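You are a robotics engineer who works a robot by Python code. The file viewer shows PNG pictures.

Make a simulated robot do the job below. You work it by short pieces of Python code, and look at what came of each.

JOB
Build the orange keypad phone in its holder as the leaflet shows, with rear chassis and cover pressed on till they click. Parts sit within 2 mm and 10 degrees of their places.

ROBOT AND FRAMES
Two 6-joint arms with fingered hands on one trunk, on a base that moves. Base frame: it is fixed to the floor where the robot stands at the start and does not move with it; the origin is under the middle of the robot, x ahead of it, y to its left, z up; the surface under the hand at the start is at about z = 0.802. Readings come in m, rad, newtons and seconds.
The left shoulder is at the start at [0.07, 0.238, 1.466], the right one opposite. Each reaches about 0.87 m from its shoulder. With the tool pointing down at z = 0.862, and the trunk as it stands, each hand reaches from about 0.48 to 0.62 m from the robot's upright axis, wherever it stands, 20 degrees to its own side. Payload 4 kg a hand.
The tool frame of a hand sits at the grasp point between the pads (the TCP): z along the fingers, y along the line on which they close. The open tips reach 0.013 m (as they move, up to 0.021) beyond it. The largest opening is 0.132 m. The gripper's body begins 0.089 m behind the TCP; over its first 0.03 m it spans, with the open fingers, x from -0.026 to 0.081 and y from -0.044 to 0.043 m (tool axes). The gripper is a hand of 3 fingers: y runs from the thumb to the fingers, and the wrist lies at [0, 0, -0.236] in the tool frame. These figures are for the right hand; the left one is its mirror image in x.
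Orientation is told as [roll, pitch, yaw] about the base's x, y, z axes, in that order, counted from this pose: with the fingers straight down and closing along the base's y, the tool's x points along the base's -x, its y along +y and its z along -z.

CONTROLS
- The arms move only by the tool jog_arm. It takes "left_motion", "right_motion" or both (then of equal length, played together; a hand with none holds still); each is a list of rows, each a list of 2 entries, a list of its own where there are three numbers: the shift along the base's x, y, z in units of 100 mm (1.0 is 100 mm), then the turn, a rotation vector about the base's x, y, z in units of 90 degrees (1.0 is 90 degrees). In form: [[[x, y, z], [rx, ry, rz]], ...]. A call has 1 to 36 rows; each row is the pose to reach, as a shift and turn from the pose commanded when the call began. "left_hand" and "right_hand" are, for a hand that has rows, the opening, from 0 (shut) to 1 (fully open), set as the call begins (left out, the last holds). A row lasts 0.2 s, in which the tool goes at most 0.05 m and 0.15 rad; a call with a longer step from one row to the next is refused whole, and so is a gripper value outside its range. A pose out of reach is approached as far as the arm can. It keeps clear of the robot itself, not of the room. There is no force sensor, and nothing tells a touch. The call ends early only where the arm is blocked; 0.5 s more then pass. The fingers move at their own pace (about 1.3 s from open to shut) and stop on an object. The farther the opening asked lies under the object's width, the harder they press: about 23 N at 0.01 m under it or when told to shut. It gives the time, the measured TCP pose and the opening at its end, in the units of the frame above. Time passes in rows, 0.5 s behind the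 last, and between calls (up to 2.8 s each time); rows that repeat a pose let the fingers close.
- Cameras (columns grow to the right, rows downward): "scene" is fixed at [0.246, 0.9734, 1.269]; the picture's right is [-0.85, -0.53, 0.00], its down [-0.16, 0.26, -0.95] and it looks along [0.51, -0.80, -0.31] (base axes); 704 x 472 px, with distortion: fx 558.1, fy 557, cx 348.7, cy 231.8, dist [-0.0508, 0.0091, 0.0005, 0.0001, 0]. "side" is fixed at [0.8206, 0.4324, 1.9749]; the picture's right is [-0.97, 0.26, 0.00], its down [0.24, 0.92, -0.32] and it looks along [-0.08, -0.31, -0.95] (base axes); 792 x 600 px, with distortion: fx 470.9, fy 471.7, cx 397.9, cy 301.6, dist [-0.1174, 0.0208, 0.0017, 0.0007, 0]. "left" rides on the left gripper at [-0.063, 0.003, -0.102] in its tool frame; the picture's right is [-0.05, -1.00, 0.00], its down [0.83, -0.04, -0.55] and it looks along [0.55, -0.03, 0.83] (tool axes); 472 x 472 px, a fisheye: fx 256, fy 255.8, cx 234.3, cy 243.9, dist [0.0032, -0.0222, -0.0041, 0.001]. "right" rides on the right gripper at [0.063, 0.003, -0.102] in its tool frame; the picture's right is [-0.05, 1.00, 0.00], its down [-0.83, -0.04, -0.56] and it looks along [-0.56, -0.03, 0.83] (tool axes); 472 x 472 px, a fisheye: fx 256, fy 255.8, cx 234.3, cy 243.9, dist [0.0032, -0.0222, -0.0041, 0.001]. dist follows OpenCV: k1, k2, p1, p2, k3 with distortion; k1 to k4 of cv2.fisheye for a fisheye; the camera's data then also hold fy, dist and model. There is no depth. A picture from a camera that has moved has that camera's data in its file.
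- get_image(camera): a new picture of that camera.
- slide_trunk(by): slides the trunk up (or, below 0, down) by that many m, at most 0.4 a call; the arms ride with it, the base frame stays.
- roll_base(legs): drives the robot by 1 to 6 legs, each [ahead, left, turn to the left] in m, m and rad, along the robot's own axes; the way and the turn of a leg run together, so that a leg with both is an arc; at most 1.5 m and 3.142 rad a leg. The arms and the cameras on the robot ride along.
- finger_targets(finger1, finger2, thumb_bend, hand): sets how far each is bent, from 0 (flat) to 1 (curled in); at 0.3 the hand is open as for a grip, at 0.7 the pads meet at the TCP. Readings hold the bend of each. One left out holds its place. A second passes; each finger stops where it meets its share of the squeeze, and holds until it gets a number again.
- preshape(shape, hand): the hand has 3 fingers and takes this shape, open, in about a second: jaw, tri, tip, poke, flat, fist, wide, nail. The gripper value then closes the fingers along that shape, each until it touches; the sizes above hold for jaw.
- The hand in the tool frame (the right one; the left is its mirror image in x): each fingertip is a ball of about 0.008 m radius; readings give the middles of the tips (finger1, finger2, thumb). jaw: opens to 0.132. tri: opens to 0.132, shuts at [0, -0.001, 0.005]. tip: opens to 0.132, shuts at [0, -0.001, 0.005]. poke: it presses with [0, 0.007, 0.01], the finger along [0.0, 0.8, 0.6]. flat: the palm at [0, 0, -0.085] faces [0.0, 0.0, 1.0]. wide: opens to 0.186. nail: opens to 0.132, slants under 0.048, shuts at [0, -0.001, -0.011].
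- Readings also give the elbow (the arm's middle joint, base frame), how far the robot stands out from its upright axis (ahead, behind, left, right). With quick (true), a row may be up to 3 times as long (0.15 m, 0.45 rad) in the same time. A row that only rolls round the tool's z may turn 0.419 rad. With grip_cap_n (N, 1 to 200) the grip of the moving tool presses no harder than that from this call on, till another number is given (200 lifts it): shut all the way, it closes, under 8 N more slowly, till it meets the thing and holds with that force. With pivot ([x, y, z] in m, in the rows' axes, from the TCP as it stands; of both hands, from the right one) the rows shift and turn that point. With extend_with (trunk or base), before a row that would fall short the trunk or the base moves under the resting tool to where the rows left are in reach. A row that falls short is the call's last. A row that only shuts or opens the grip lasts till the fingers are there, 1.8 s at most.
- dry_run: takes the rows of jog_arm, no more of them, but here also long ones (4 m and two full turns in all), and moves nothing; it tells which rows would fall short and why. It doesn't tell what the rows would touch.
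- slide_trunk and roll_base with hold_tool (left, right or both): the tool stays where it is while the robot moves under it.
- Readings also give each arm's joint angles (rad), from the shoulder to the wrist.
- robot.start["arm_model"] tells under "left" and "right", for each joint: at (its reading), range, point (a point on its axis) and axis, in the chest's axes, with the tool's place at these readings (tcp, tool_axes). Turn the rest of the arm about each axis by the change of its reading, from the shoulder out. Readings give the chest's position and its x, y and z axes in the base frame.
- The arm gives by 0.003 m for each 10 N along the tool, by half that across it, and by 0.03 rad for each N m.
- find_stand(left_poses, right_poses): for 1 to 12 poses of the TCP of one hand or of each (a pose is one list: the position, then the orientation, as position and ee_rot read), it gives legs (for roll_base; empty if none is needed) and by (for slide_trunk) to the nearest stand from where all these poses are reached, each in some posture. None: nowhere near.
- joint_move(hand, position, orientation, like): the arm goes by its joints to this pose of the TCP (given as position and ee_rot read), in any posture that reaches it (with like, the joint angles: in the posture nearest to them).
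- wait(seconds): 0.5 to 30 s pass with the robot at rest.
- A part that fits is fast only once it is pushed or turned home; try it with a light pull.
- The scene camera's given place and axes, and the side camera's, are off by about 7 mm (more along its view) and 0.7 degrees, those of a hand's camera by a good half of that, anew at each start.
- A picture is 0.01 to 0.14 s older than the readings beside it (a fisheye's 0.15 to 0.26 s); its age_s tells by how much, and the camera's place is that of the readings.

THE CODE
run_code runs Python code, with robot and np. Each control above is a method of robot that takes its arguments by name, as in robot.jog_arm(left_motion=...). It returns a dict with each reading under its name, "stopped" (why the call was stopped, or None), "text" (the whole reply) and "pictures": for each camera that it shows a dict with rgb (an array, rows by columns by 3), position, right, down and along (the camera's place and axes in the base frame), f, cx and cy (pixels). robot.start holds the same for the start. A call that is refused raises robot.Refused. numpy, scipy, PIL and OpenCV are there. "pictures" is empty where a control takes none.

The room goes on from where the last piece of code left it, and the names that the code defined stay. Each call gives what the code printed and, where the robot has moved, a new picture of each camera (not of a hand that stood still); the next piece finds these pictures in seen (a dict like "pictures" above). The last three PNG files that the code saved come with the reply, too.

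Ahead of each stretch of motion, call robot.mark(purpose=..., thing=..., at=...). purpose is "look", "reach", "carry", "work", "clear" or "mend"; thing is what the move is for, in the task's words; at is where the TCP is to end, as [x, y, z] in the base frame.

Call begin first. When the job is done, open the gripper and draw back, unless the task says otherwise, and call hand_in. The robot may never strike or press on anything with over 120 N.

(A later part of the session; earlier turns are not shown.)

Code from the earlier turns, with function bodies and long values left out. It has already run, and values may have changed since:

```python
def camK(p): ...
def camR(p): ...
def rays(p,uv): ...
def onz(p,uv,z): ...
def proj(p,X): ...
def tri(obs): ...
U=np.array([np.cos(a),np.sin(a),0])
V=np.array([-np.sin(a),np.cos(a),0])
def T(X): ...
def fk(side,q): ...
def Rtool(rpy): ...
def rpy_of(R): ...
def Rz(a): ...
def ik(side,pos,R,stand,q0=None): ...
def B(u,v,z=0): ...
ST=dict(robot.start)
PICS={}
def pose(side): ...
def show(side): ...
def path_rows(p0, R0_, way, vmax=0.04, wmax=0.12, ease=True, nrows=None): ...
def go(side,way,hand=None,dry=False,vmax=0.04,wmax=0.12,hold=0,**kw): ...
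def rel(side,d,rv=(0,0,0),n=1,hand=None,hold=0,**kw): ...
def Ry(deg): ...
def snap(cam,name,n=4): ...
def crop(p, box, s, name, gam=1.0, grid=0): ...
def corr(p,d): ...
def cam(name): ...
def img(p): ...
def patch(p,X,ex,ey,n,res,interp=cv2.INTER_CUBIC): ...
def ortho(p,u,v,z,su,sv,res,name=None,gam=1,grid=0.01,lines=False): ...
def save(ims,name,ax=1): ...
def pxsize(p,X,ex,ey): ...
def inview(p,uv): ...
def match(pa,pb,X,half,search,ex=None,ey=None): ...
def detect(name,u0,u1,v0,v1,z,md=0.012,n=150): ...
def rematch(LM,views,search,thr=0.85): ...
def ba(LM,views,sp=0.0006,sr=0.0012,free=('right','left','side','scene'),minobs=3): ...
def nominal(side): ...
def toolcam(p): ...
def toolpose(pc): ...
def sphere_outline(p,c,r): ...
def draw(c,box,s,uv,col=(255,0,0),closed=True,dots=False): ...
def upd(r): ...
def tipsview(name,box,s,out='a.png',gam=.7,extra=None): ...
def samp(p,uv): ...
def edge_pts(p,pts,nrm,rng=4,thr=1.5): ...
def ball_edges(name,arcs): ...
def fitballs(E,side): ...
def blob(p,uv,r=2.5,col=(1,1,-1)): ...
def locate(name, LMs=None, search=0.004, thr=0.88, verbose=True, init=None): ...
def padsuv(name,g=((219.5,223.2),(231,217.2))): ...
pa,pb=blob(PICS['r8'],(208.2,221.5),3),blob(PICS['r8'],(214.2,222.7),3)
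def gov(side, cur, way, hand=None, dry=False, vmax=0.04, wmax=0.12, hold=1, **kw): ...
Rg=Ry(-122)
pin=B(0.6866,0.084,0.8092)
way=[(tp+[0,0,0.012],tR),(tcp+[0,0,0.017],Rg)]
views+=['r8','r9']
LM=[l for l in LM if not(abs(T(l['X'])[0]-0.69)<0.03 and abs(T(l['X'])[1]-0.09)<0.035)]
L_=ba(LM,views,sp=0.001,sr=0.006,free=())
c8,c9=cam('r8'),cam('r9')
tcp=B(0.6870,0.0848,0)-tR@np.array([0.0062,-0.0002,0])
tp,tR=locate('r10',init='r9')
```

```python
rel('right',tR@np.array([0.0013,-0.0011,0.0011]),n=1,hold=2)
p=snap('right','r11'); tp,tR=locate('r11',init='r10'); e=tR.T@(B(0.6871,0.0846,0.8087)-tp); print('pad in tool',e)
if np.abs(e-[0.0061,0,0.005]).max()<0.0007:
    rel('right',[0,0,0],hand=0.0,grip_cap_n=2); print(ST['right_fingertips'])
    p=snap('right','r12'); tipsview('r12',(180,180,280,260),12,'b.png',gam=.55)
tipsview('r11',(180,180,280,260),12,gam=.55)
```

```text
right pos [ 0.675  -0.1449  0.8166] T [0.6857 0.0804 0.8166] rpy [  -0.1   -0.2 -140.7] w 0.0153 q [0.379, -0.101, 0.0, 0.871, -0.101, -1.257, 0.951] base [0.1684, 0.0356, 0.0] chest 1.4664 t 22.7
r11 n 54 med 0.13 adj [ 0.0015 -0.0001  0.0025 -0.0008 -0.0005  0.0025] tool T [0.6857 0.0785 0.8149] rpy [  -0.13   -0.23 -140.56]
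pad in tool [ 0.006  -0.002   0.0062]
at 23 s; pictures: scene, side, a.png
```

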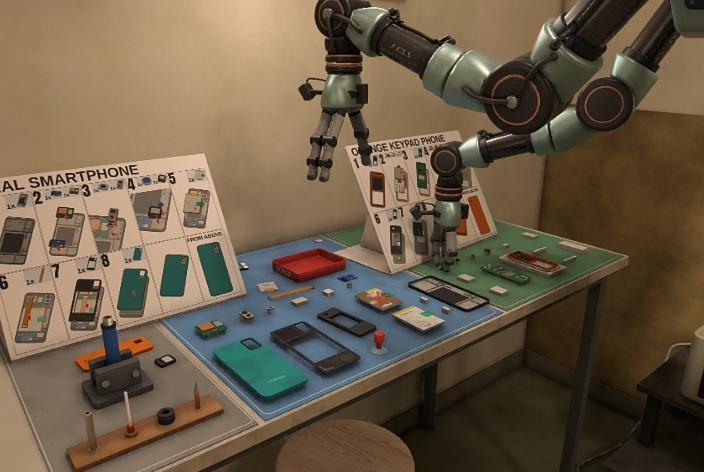

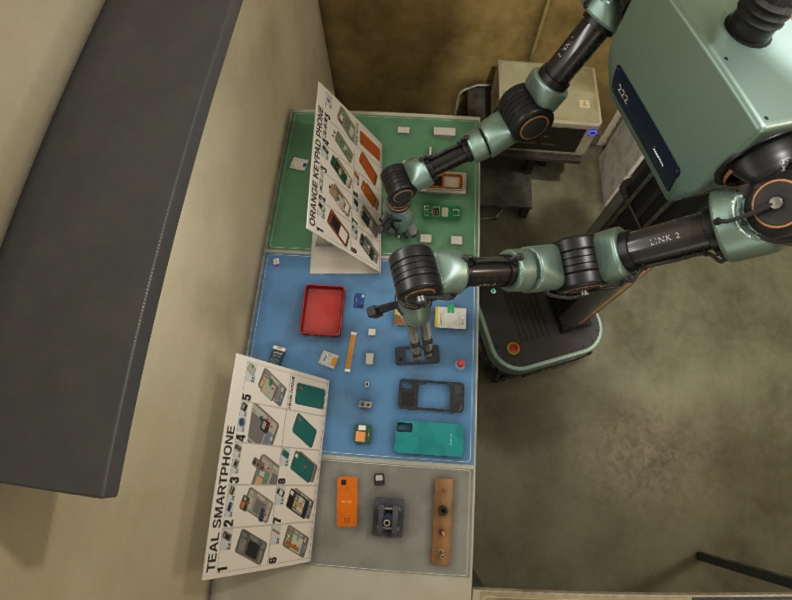

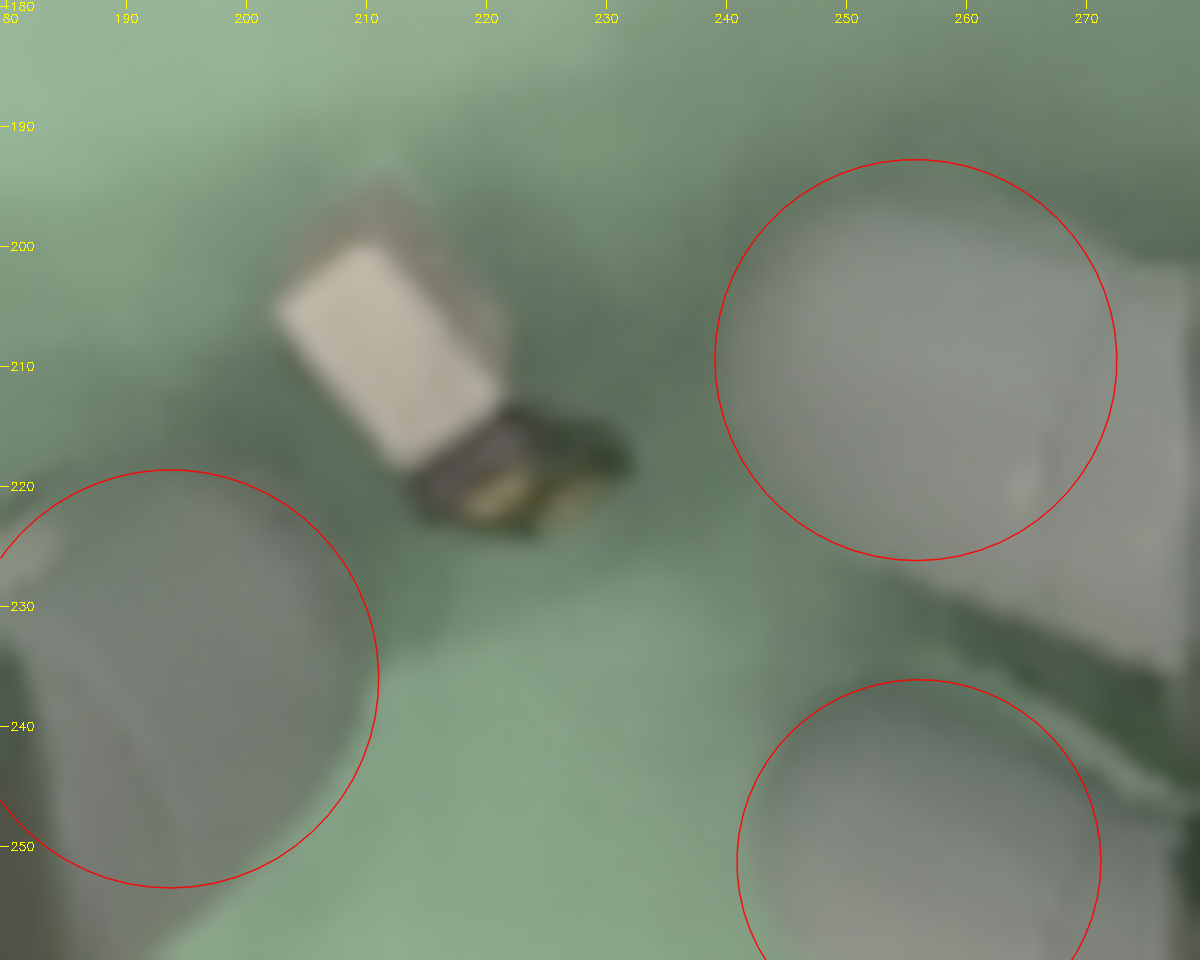

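```python
rel('right',[0,0,0.0026],n=1,hold=2)
p=snap('right','r12'); tp,tR=locate('r12',init='r11'); e=tR.T@(B(0.6871,0.0846,0.8087)-tp); print('pad in tool',e,ST['right_fingertips'])
tipsview('r12',(180,180,280,260),12,gam=.55)
```

```text
right pos [ 0.6758 -0.1448  0.8162] T [0.6864 0.0807 0.8162] rpy [  -0.1   -0.2 -140.7] w 0.0156 q [0.375, -0.101, 0.0, 0.88, -0.101, -1.26, 0.951] base [0.1685, 0.0356, 0.0] chest 1.4666 t 23.4
r12 n 58 med 0.14 adj [ 0.0013 -0.0012  0.0006 -0.0002 -0.0015  0.0006] tool T [0.6855 0.0796 0.8149] rpy [  -0.16   -0.29 -140.62]
pad in tool [ 0.0052 -0.0013  0.0062] [[0.0121, 0.016, 0.0047], [-0.012, 0.0163, 0.0047], [-0.0007, -0.0164, 0.004]]
at 23 s; pictures: scene, side, a.png
```

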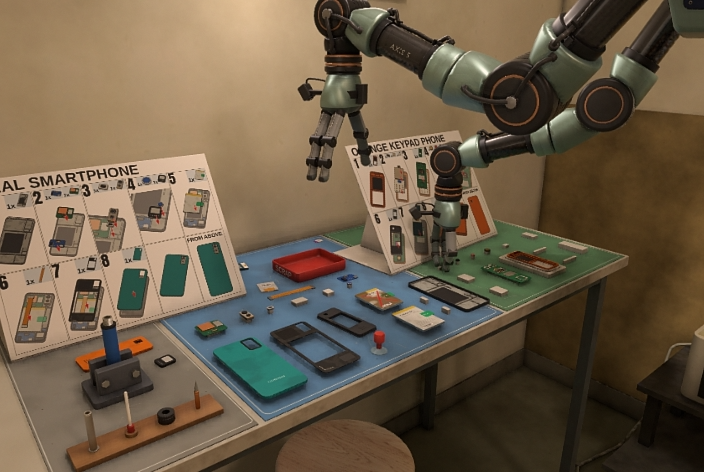

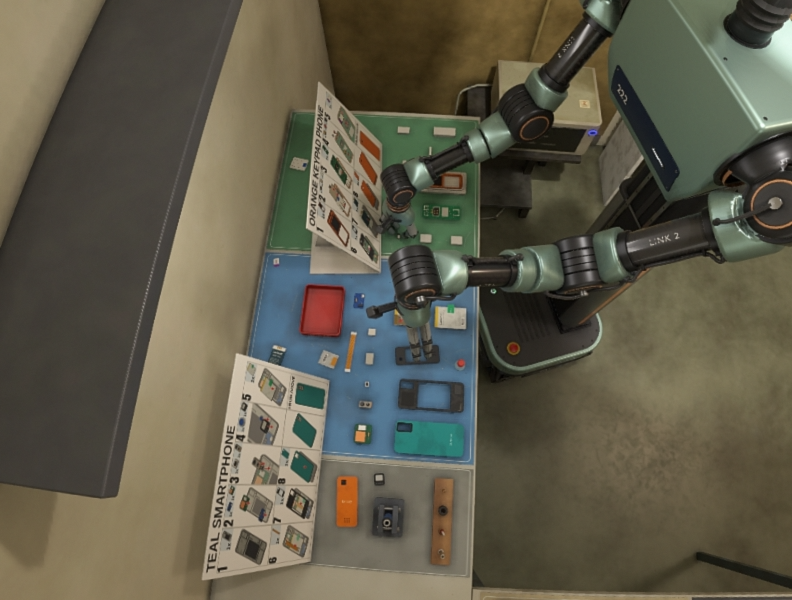

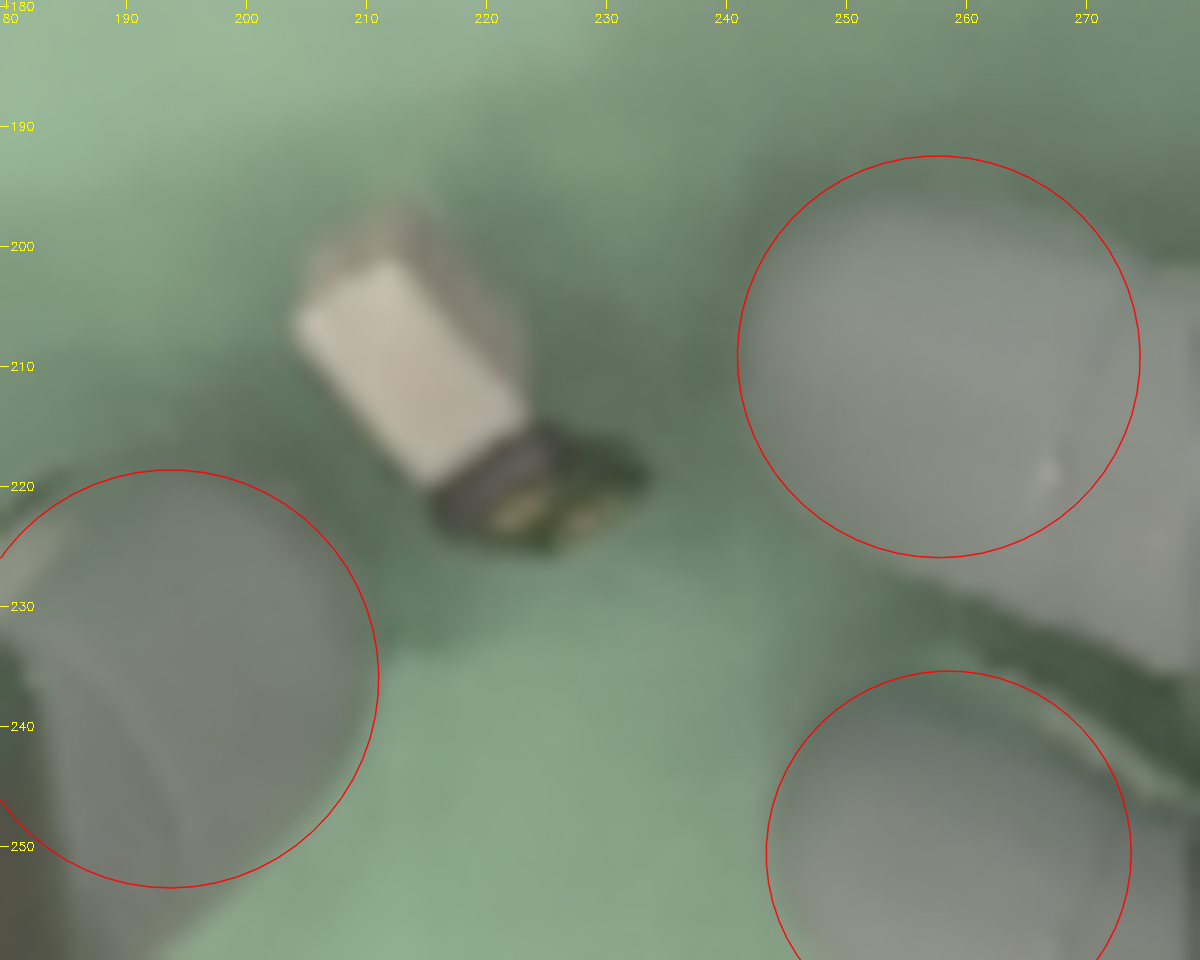

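```python
rel('right',tR@np.array([-0.0014,-0.0012,0.0002]),tR@np.array([-np.radians(4),0,0]),n=2,hold=2)
p=snap('right','r13'); tp,tR=locate('r13',init='r12'); pc=T(tp+tR@np.array([0.0062,-0.0002,0.0046])); print('pinch centre',pc)
if abs(pc[0]-0.687)<0.0009 and abs(pc[1]-0.0841)<0.0008:
    rel('right',[0,0,0],hand=0.0,grip_cap_n=2); print(ST['right_fingertips'])
    p=snap('right','r14'); tipsview('r14',(180,180,280,260),12,'b.png',gam=.55)
tipsview('r13',(180,180,280,260),12,gam=.55)
```

```text
right pos [ 0.673  -0.1435  0.8175] T [0.6833 0.081  0.8175] rpy [   3.7   -0.1 -140.6] w 0.0166 q [0.319, -0.129, 0.0, 0.955, -0.187, -1.241, 0.977] base [0.1684, 0.0356, 0.0] chest 1.4667 t 24.4
r13 n 55 med 0.17 adj [ 0.001  -0.0001  0.0013 -0.0013 -0.0023 -0.0014] tool T [0.6827 0.0796 0.8165] rpy [   3.9     0.02 -140.58]
pinch centre [0.6861 0.0848 0.8119]
at 24 s; pictures: scene, right, side, a.png
```

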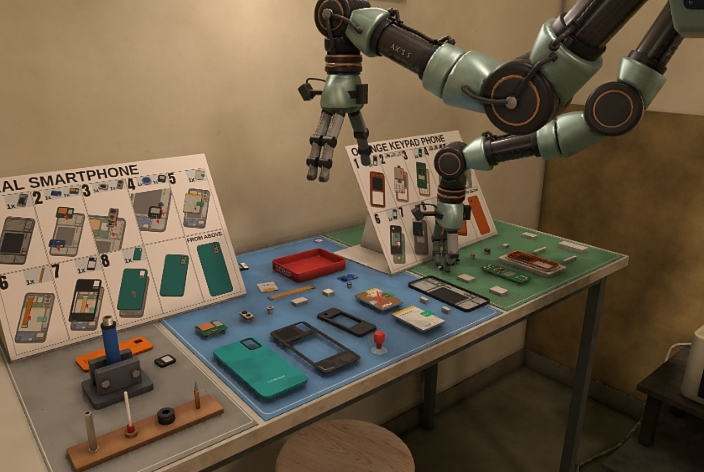

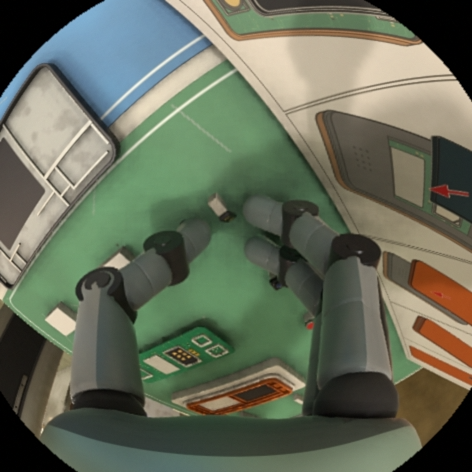

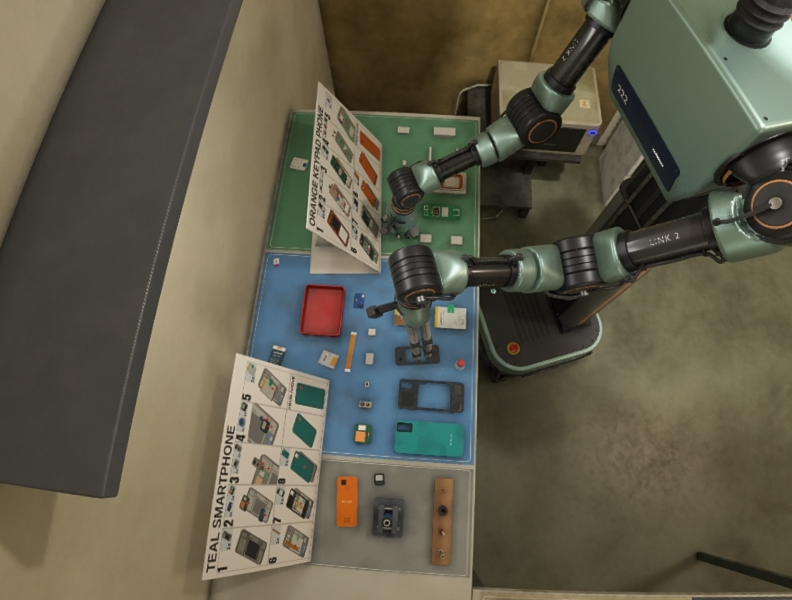

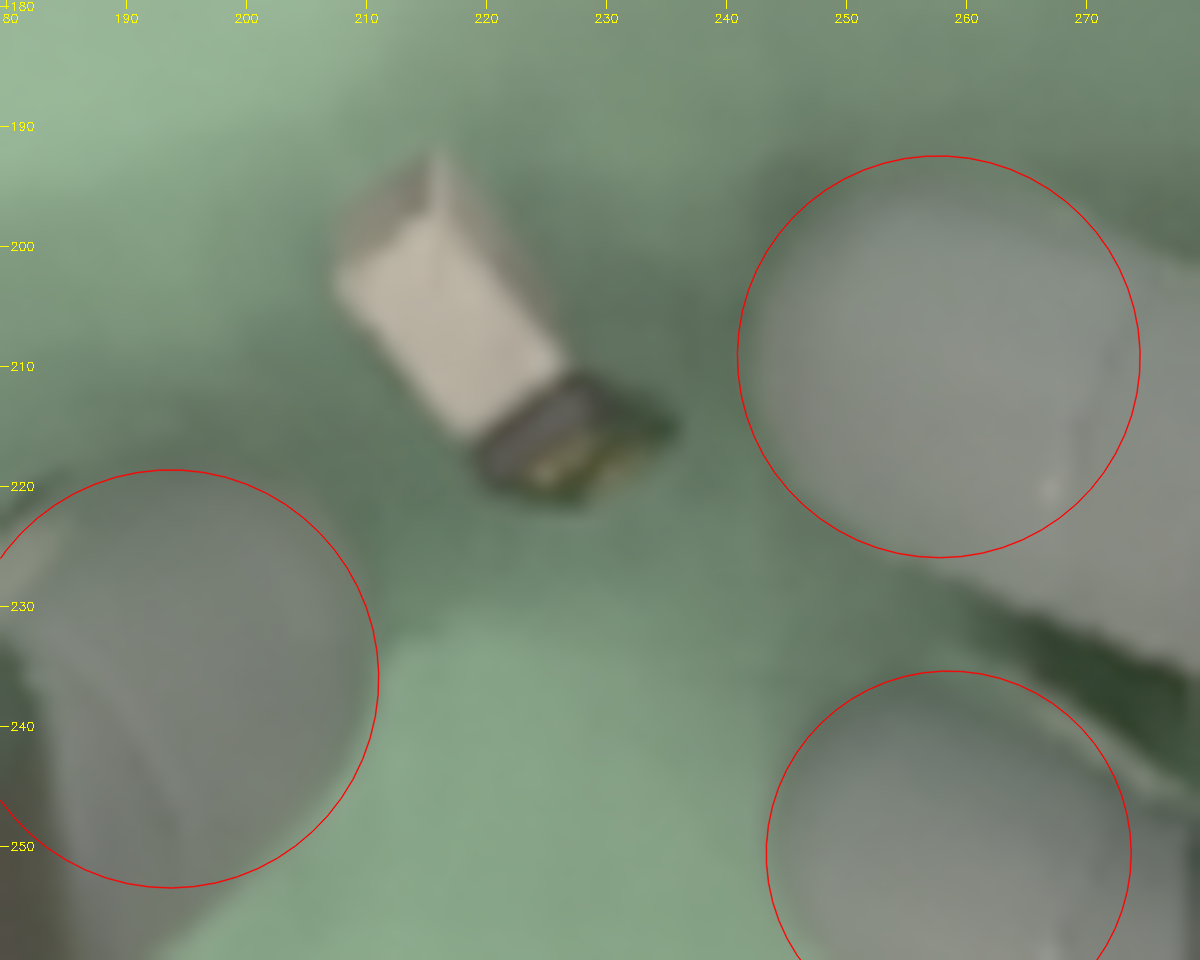

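```python
upd(robot.wait(seconds=1.0)); show('right')
p=snap('right','r14'); tp,tR=locate('r14',init='r13'); pc=T(tp+tR@np.array([0.0062,-0.0002,0.0046])); print('pinch centre',pc)
```

```text
right pos [ 0.673  -0.1436  0.8175] T [0.6834 0.0809 0.8175] rpy [   3.7   -0.1 -140.6] w 0.0166 q [0.319, -0.129, 0.0, 0.955, -0.187, -1.241, 0.977] base [0.1684, 0.0356, 0.0] chest 1.4667 t 25.4
r14 n 53 med 0.16 adj [ 0.0013 -0.0004  0.0016 -0.0008 -0.0014 -0.0005] tool T [0.683  0.0793 0.8161] rpy [   3.83   -0.01 -140.58]
pinch centre [0.6863 0.0846 0.8115]
at 25 s; pictures: scene, side
```

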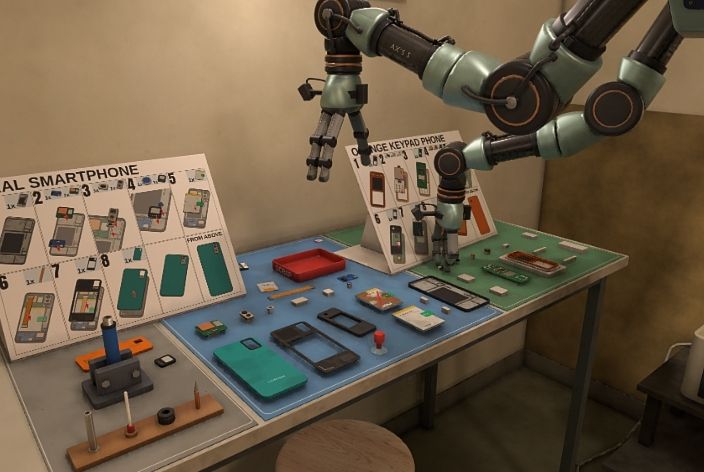

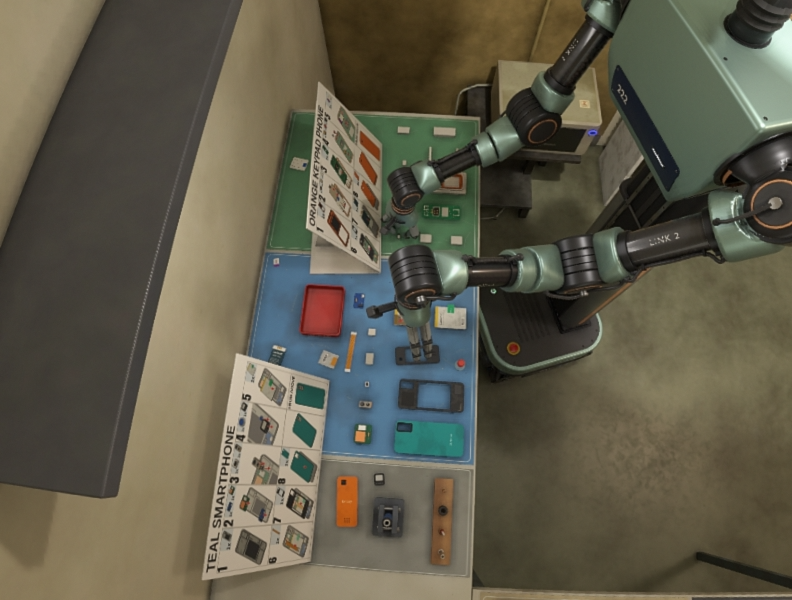

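```python
rel('right',B(0.0006,-0.0004,-0.0021),n=1,hold=3)
p=snap('right','r15'); tp,tR=locate('r15',init='r14'); pc=T(tp+tR@np.array([0.0062,-0.0002,0.0046])); print('pinch centre',pc,ST['right_fingertips'])
if abs(pc[0]-0.687)<0.0009 and abs(pc[1]-0.0841)<0.0008 and pc[2]<0.8102:
    rel('right',[0,0,0],hand=0.0,grip_cap_n=2); print(ST['right_fingertips'])
    p=snap('right','r16'); tipsview('r16',(180,180,280,260),12,'b.png',gam=.55)
tipsview('r15',(180,180,280,260),12,gam=.55)
```

```text
right pos [ 0.6724 -0.1422  0.8171] T [0.6824 0.0821 0.8171] rpy [   3.7   -0.1 -140.5] w 0.0168 q [0.325, -0.129, 0.0, 0.944, -0.183, -1.237, 0.977] base [0.1684, 0.0356, 0.0] chest 1.4658 t 26.3
r15 n 54 med 0.15 adj [ 0.0008 -0.0013  0.0014 -0.0019 -0.0006  0.0009] tool T [0.6821 0.08   0.8153] rpy [   3.68    0.02 -140.56]
pinch centre [0.6854 0.0852 0.8107] [[0.0121, 0.016, 0.0047], [-0.012, 0.0163, 0.0047], [-0.0004, -0.016, 0.0033]]
at 26 s; pictures: scene, side, a.png
```

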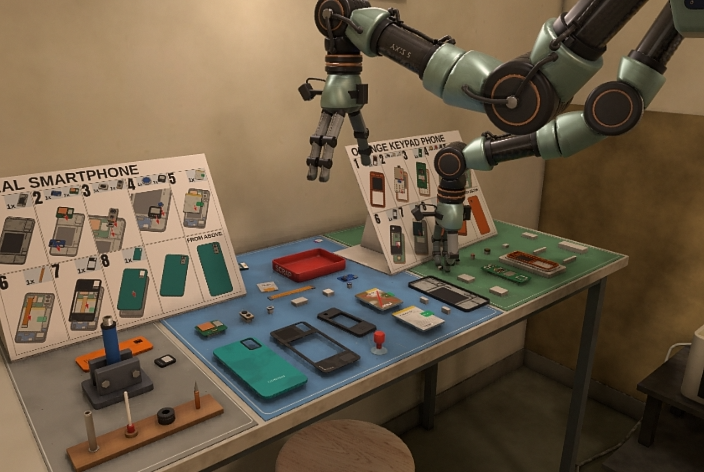

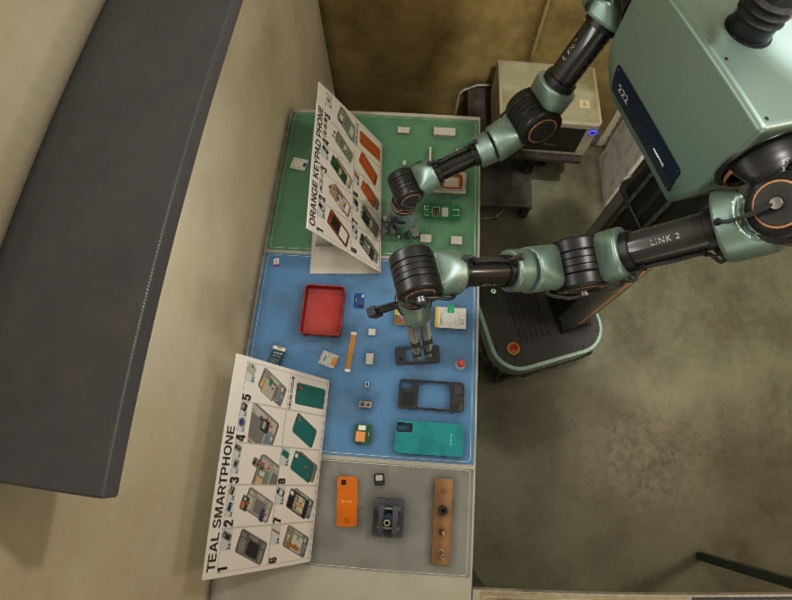

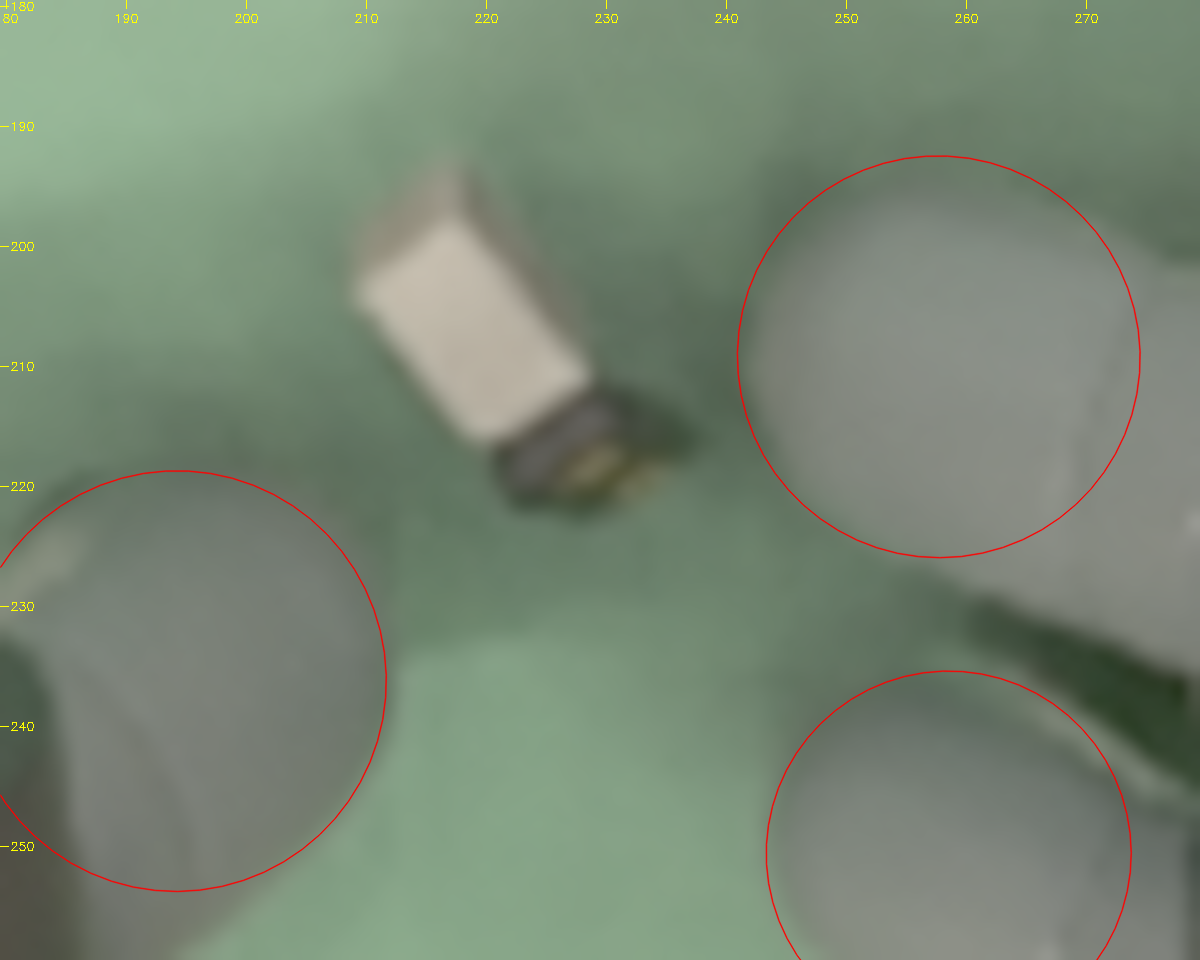

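```python
rel('right',B(0.0002,-0.0003,0.0004),tR@np.array([np.radians(2.3),0,0]),n=1,hold=3)
p=snap('right','r16'); tp,tR=locate('r16',init='r15'); pc=T(tp+tR@np.array([0.0062,-0.0002,0.0046])); print('pinch centre',pc,ST['right_fingertips'])
if abs(pc[0]-0.687)<0.0011 and abs(pc[1]-0.0838)<0.0008 and pc[2]<0.8108:
    rel('right',[0,0,0],hand=0.0,grip_cap_n=2); print(ST['right_fingertips'])
    p=snap('right','r17'); tipsview('r17',(180,180,280,260),12,'b.png',gam=.55)
tipsview('r16',(180,180,280,260),12,gam=.55)
```

```text
right pos [ 0.6728 -0.1451  0.8171] T [0.6837 0.0795 0.8171] rpy [   1.4    0.  -140.6] w 0.0155 q [0.349, -0.112, 0.0, 0.915, -0.133, -1.251, 0.958] base [0.1685, 0.0356, 0.0] chest 1.4658 t 27.2
r16 n 59 med 0.14 adj [ 0.0019  0.0001  0.0011 -0.0005 -0.0004  0.0025] tool T [0.6839 0.079  0.8158] rpy [   1.36    0.01 -140.43]
pinch centre [0.687  0.0843 0.8112] [[0.0121, 0.016, 0.0047], [-0.012, 0.0163, 0.0047], [0.0001, -0.0169, 0.0046]]
at 27 s; pictures: scene, side, a.png
```

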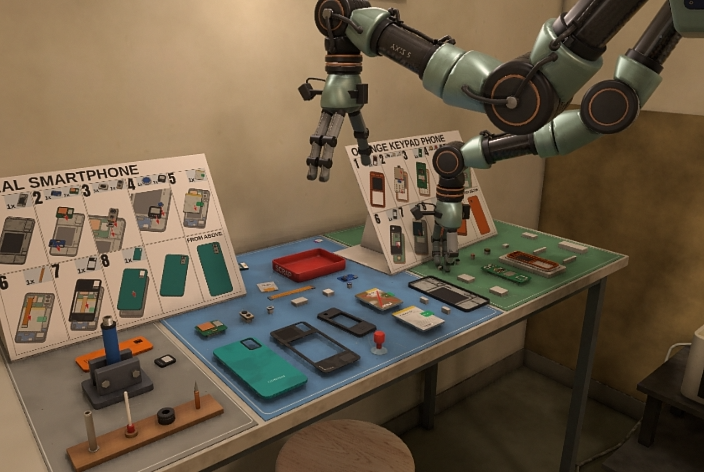

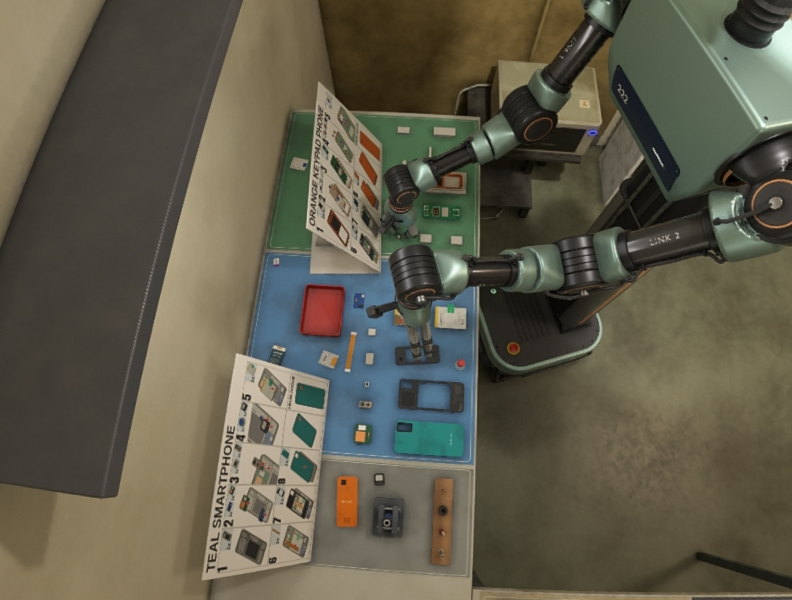

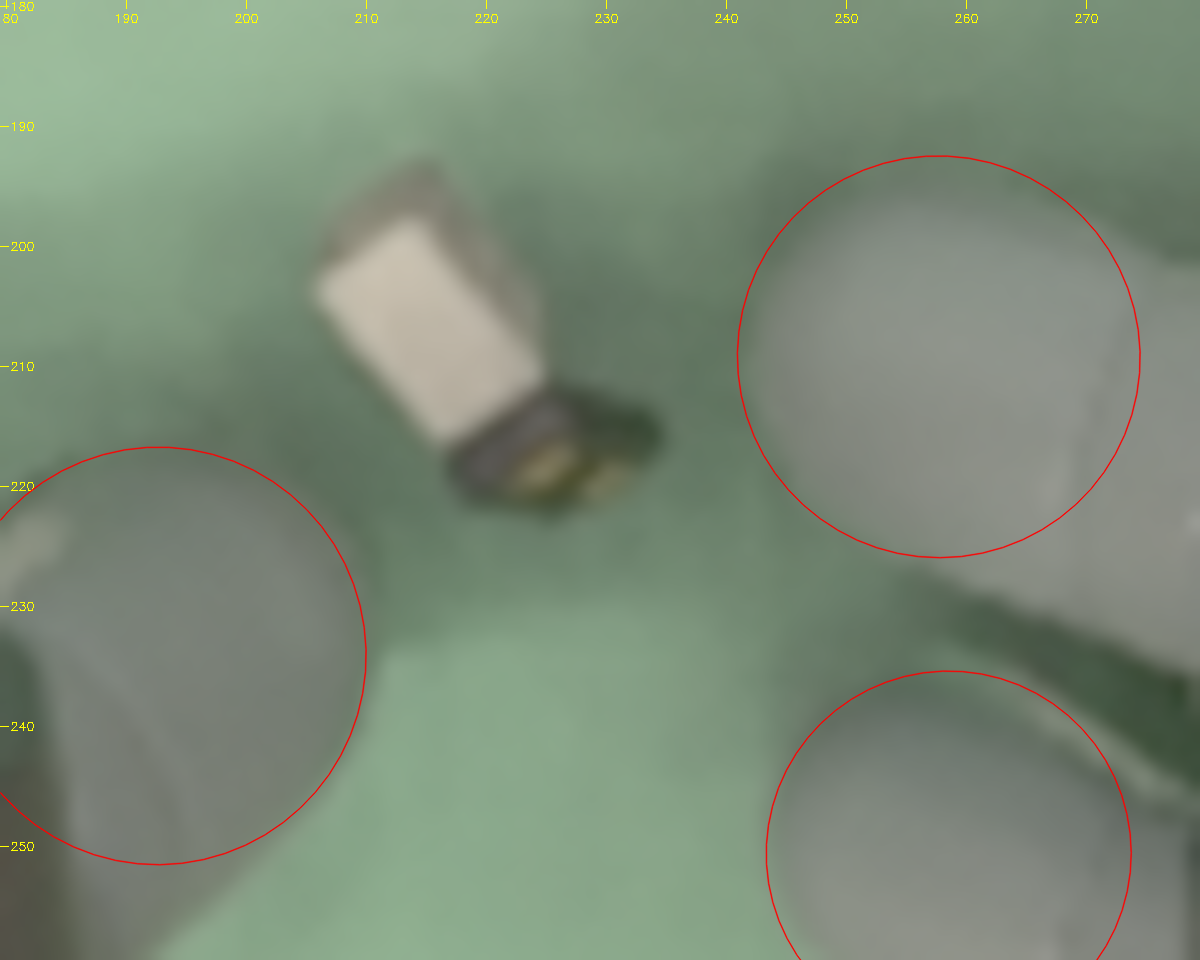

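```python
rel('right',B(0,-0.0006,-0.0010),n=1,hold=5,hand=0.0,grip_cap_n=2); print(ST['right_fingertips'])
p=snap('right','r17'); tp,tR=locate('r17',init='r16'); pc=T(tp+tR@np.array([0.0062,-0.0002,0.0046])); print('pinch centre',pc)
tipsview('r17',(180,180,280,260),12,gam=.55)
```

```text
right pos [ 0.6741 -0.1418  0.8163] T [0.6838 0.083  0.8163] rpy [   1.3    0.1 -140.7] w 0.0001 q [0.351, -0.113, 0.0, 0.909, -0.131, -1.248, 0.96] base [0.1685, 0.0356, 0.0] chest 1.4657 t 28.7
[[0.0124, 0.0086, 0.0044], [-0.012, 0.0054, 0.0041], [-0.0001, -0.0079, 0.0037]]
r17 n 56 med 0.19 adj [ 0.0002 -0.0011  0.0016  0.0013 -0.0005  0.0014] tool T [0.683  0.0811 0.8147] rpy [   1.27    0.06 -140.45]
pinch centre [0.6862 0.0864 0.8101]
at 29 s; pictures: scene, right, side, a.png
```

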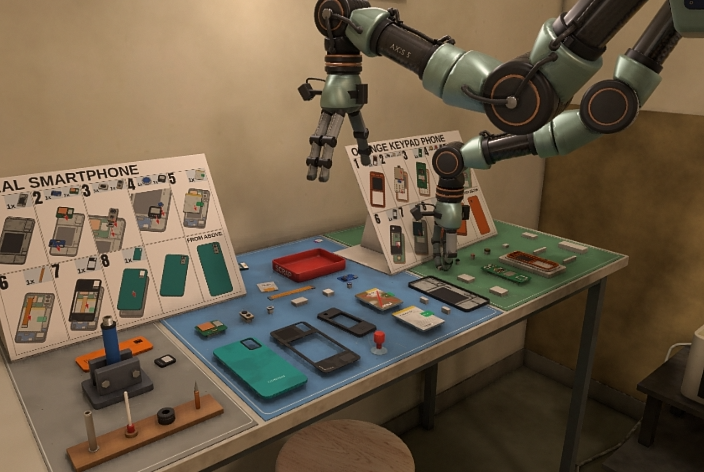

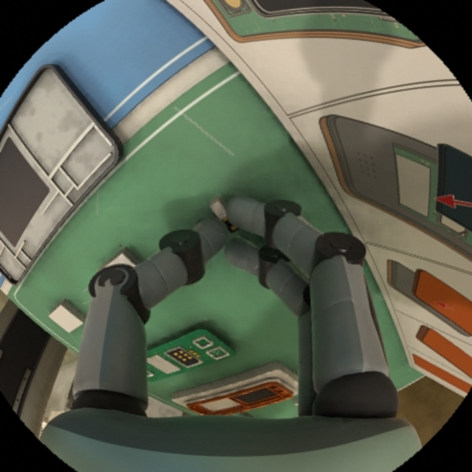

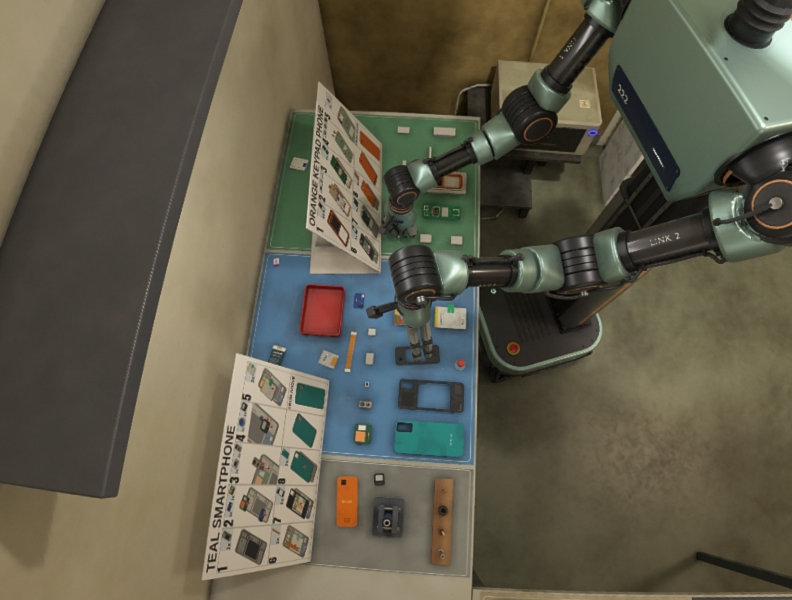

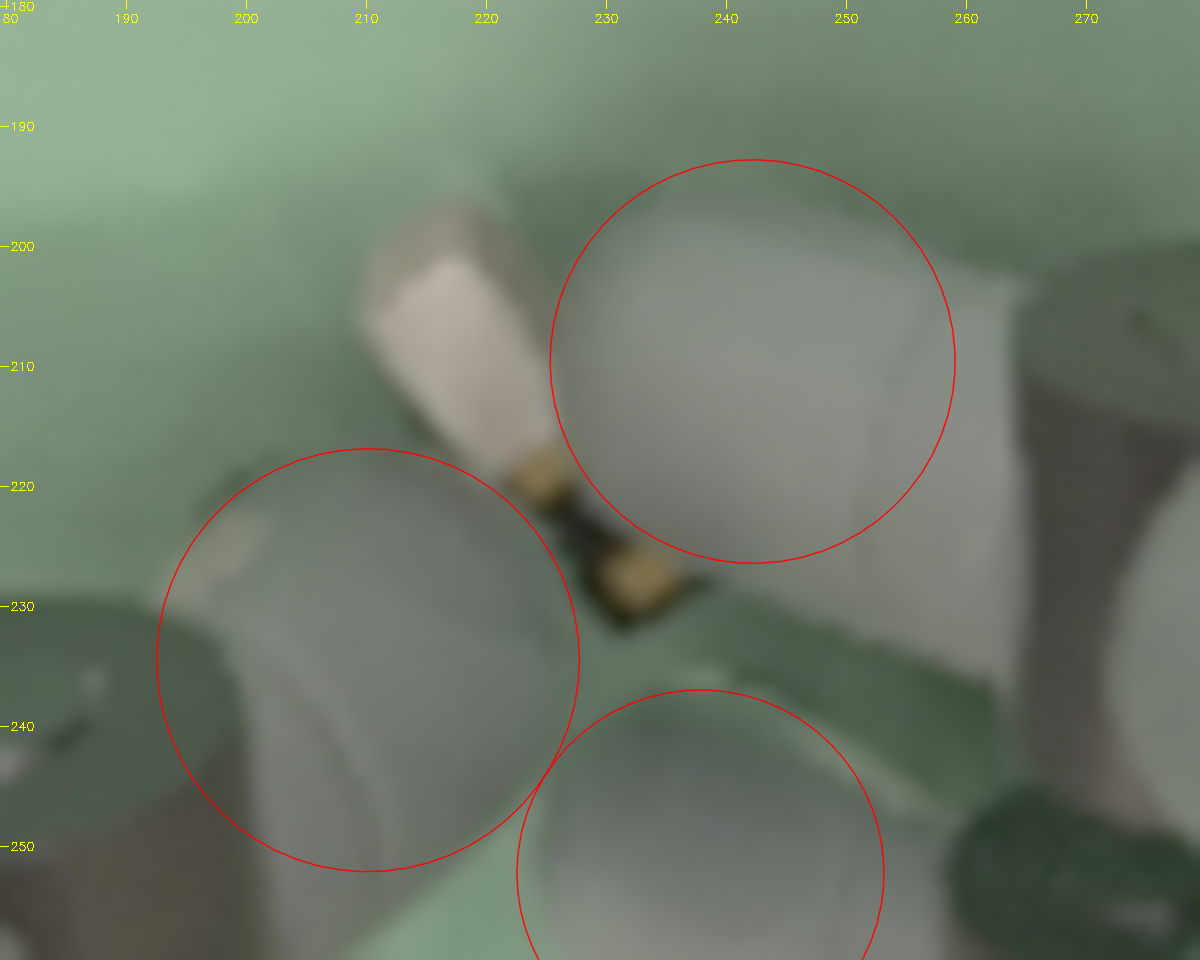

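```python
c=cam('r17'); a_,b_=blob(PICS['r17'],(224.6,219.3),3,(1,.3,-1.3)),blob(PICS['r17'],(232.5,227.6),3,(1,.3,-1.3)); print(a_,b_)
print(T(onz(c,[a_,b_],0.8022)))
print('leaflet foot',T(onz(cam('r16'),[(236,62),(283,125),(330,200)],0.80)),T(onz(cam('r3b'),[(200,260),(240,256.5),(100,272)],0.80)))
save([ortho(cam('r16'),0.72,0.09,0.80,0.14,0.14,0.0002,grid=0.01),ortho(cam('r3b'),0.72,0.09,0.80,0.14,0.14,0.0002,grid=0.01)],'a.png')
```

```text
[224.5604 218.7021] [233.1807 227.4655]
[[0.6847 0.0845 0.8022]
 [0.6853 0.0776 0.8022]]
leaflet foot [[0.7348 0.1431 0.8   ]
 [0.7359 0.1061 0.8   ]
 [0.7381 0.0578 0.8   ]] [[ 0.7416  0.0496  0.8   ]
 [ 0.7393  0.0895  0.8   ]
 [ 0.7544 -0.0702  0.8   ]]
at 29 s; pictures: a.png
```

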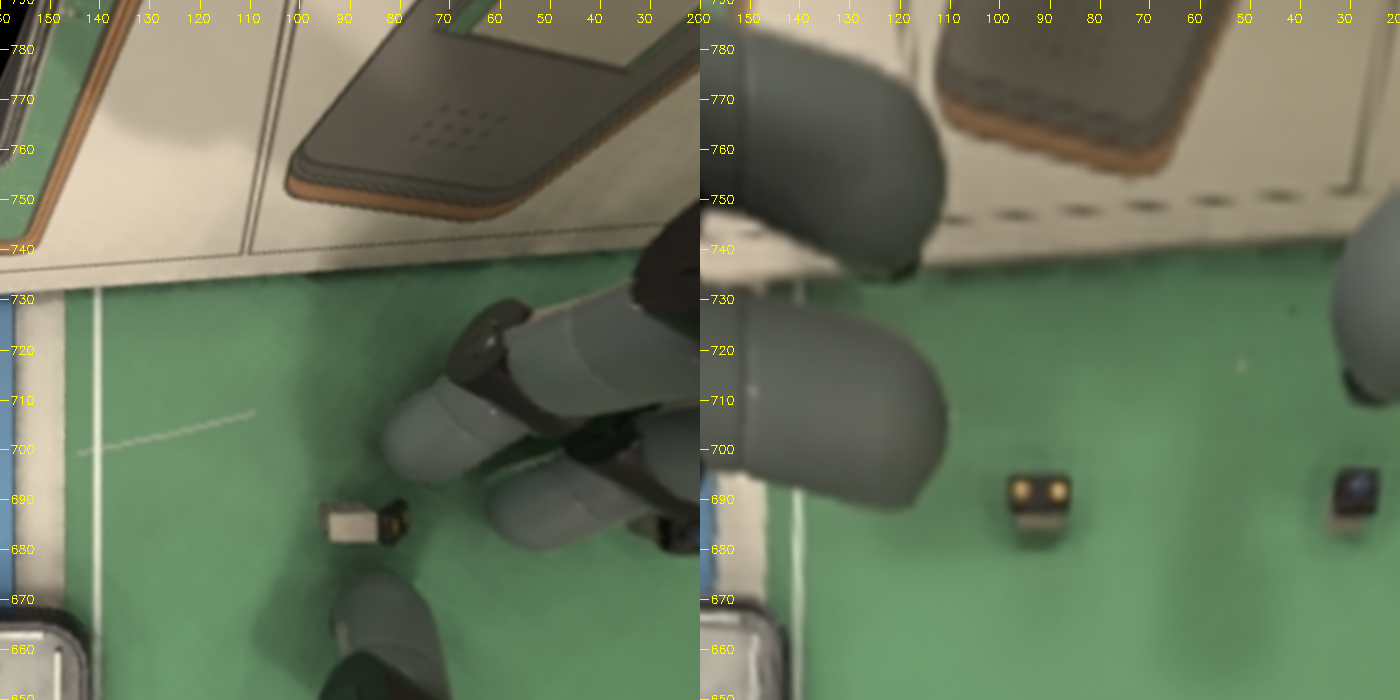

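```python
def onplane(p,uv,n,d):
    r=rays(p,uv); o=np.array(p['position']); return o+r*((d-o@n)/(r@n))[:,None]
ex=np.array([1.,0,0])
q=toolcam(PICS['r3c'])
crop(PICS['r3c'],(30,190,450,330),3,'a.png',gam=.6,grid=10)
crop(PICS['r17'],(30,190,450,330),3,'b.png',gam=.6,grid=10)
# leaflet plane from two views
obs=[((207,201),(183,268)),]
print('leaflet pts')
def leafpt(n1,uv1,n2):
    best=None
    nrm=-U*np.cos(0.5)+np.array([0,0,np.sin(0.5)]); ey=-(U*np.sin(.5)+np.array([0,0,np.cos(.5)]))
    X=onplane(cam(n1),[uv1],nrm,B(0.742,0,0.8)@nrm)[0]
    m=match(cam(n1),cam(n2),X,0.014,0.02,-V,ey)
    if m: 
        Y,e=tri([(cam(n1),np.array(uv1,float)),(cam(n2),m[0])]); return T(Y),m[1],e
LP=[]
for uv in [(200,283),(268,280),(200,398),(165,270),(165,358),(240,258),(222,283),(155,285),(250,340),(148,390),(268,392)]:
    r=leafpt('r2',uv,'r1'); print(uv,r)
    if r and r[1]>.85: LP.append(r[0])
LP=np.array(LP); LC=np.linalg.lstsq(np.c_[np.ones(len(LP)),LP[:,1],LP[:,2]-0.8],LP[:,0],rcond=None)[0]; print('u =',LC)
```

```text
leaflet pts
(200, 283) (array([0.8012, 0.0291, 0.9109]), 0.9649183750152588, [array([-0., -0.]), array([0., 0.])])
(268, 280) (array([0.7959, 0.1096, 0.9108]), 0.7694544196128845, [array([0.1, 0.2]), array([-0. , -0.2])])
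(200, 398) None
(165, 270) (array([ 0.7951, -0.0163,  0.8956]), 0.9553452730178833, [array([0., 0.]), array([-0. , -0.1])])
(165, 358) (array([ 0.8484, -0.0075,  0.9886]), 0.9852504730224609, [array([-0. , -0.1]), array([0. , 0.1])])
(240, 258) (array([0.7822, 0.0766, 0.8859]), 0.9851638078689575, [array([0. , 0.1]), array([-0. , -0.1])])
(222, 283) (array([0.7996, 0.0554, 0.9122]), 0.9732327461242676, [array([0. , 0.1]), array([-0. , -0.1])])
(155, 285) (array([ 0.8055, -0.0274,  0.9122]), 0.9351796507835388, [array([-0. , -0.1]), array([0. , 0.2])])
(250, 340) (array([0.8315, 0.0874, 0.9711]), 0.9790377020835876, [array([0. , 0.1]), array([-0. , -0.1])])
(148, 390) (array([ 0.8693, -0.0266,  1.0231]), 0.9471657872200012, [array([-0. , -0.1]), array([0. , 0.1])])
(268, 392) None
u = [ 0.7386 -0.0721  0.5785]
at 29 s; pictures: a.png, b.png
```

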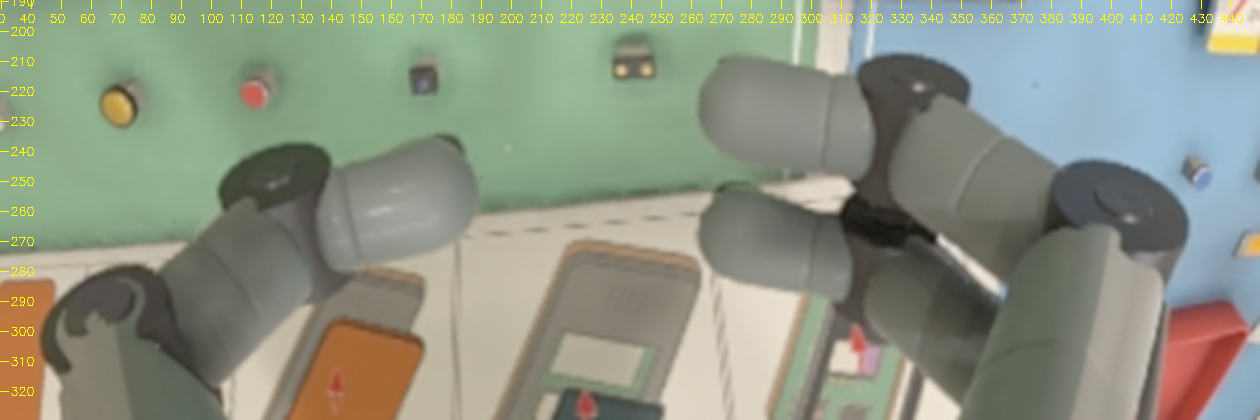

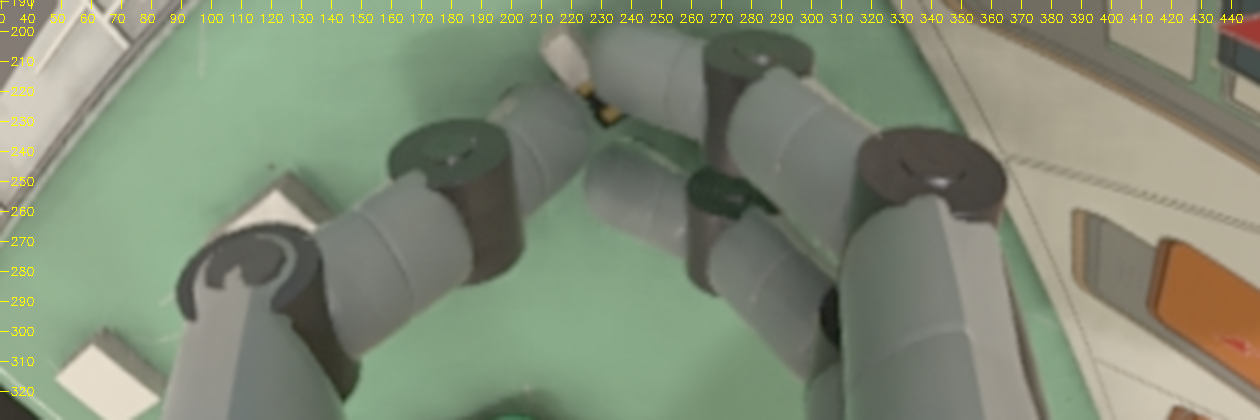

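```python
for n,f_,t_ in (('r3c',[(334.5,219),(403,257.5)],[(121,248),(66,291)]),('r17',[(282.5,210),(340.5,246)],[(179.5,241),(112,277)]),('r4',[(298,208),(352,247)],[(160,243),(93,283)])):
    q=toolcam(PICS[n]); print(n,'finger1 knuckles',onplane(q,f_,ex,0.0235)*1000,'thumb',onplane(q,t_,ex,0.0125)*1000,PICS[n]['st']['right_fingertips'])
```

```text
r3c finger1 knuckles [[ 23.5     41.0382 -28.5731]
 [ 23.5     55.9513 -53.3797]] thumb [[ 12.5    -41.8806 -24.042 ]
 [ 12.5    -55.6853 -50.4305]] [[0.0118, 0.0241, -0.0111], [-0.0117, 0.0245, -0.0111], [0.0004, -0.0259, -0.0117]]
r17 finger1 knuckles [[ 23.5     23.2946 -20.2566]
 [ 23.5     37.0601 -45.4896]] thumb [[ 12.5    -17.0388 -21.0056]
 [ 12.5    -38.522  -42.4713]] [[0.0124, 0.0086, 0.0044], [-0.012, 0.0054, 0.0041], [-0.0001, -0.0079, 0.0037]]
r4 finger1 knuckles [[ 23.5     29.546  -18.9553]
 [ 23.5     40.6246 -46.3427]] thumb [[ 12.5    -25.0579 -21.7593]
 [ 12.5    -45.3124 -45.7713]] [[0.0128, 0.0157, 0.0053], [-0.012, 0.0165, 0.0049], [0.0003, -0.0171, 0.0037]]
at 29 s; pictures: none, as the robot has not moved
```

```python
a1=crop(PICS['r3c'],(160,225,200,260),14,None,gam=.55,grid=5); a2=crop(PICS['r3c'],(255,240,295,275),14,None,gam=.55,grid=5); a3=crop(PICS['r3c'],(255,198,295,233),14,None,gam=.55,grid=5)
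b1=crop(PICS['r9'],(168,208,208,243),14,None,gam=.55,grid=5); b2=crop(PICS['r9'],(245,225,285,260),14,None,gam=.55,grid=5); b3=crop(PICS['r2'],(70,220,110,255),14,None,gam=.55,grid=5)
save([np.concatenate([a1,a2,a3],1),np.concatenate([b1,b2,b3],1)],'a.png',0)
q=toolcam(PICS['r3c'])
for w in (3.5,4.5,5.5):
    print(w,'nail thumb',onplane(q,[(184,238.5),(177,234.5)],ex,w/1000)*1000,'f2',onplane(q,[(267,253),(276,250.5)],ex,(w-12)/1000)*1000,'f1',onplane(q,[(269,209.5)],ex,(w+12)/1000)*1000)
```

```text
3.5 nail thumb [[  3.5    -19.3374  -4.6746]
 [  3.5    -23.5218  -0.6339]] f2 [[-8.5    19.8958 -2.6515]
 [-8.5    24.6514 -0.891 ]] f1 [[15.5    20.4211 -3.042 ]]
4.5 nail thumb [[  4.5    -18.9081  -6.2987]
 [  4.5    -23.025   -2.3232]] f2 [[-7.5    19.7246 -4.0393]
 [-7.5    24.4159 -2.3026]] f1 [[16.5    20.1572 -5.0892]]
5.5 nail thumb [[  5.5    -18.4788  -7.9227]
 [  5.5    -22.5281  -4.0125]] f2 [[-6.5    19.5535 -5.4271]
 [-6.5    24.1804 -3.7142]] f1 [[17.5    19.8932 -7.1363]]
at 29 s; pictures: a.png
```

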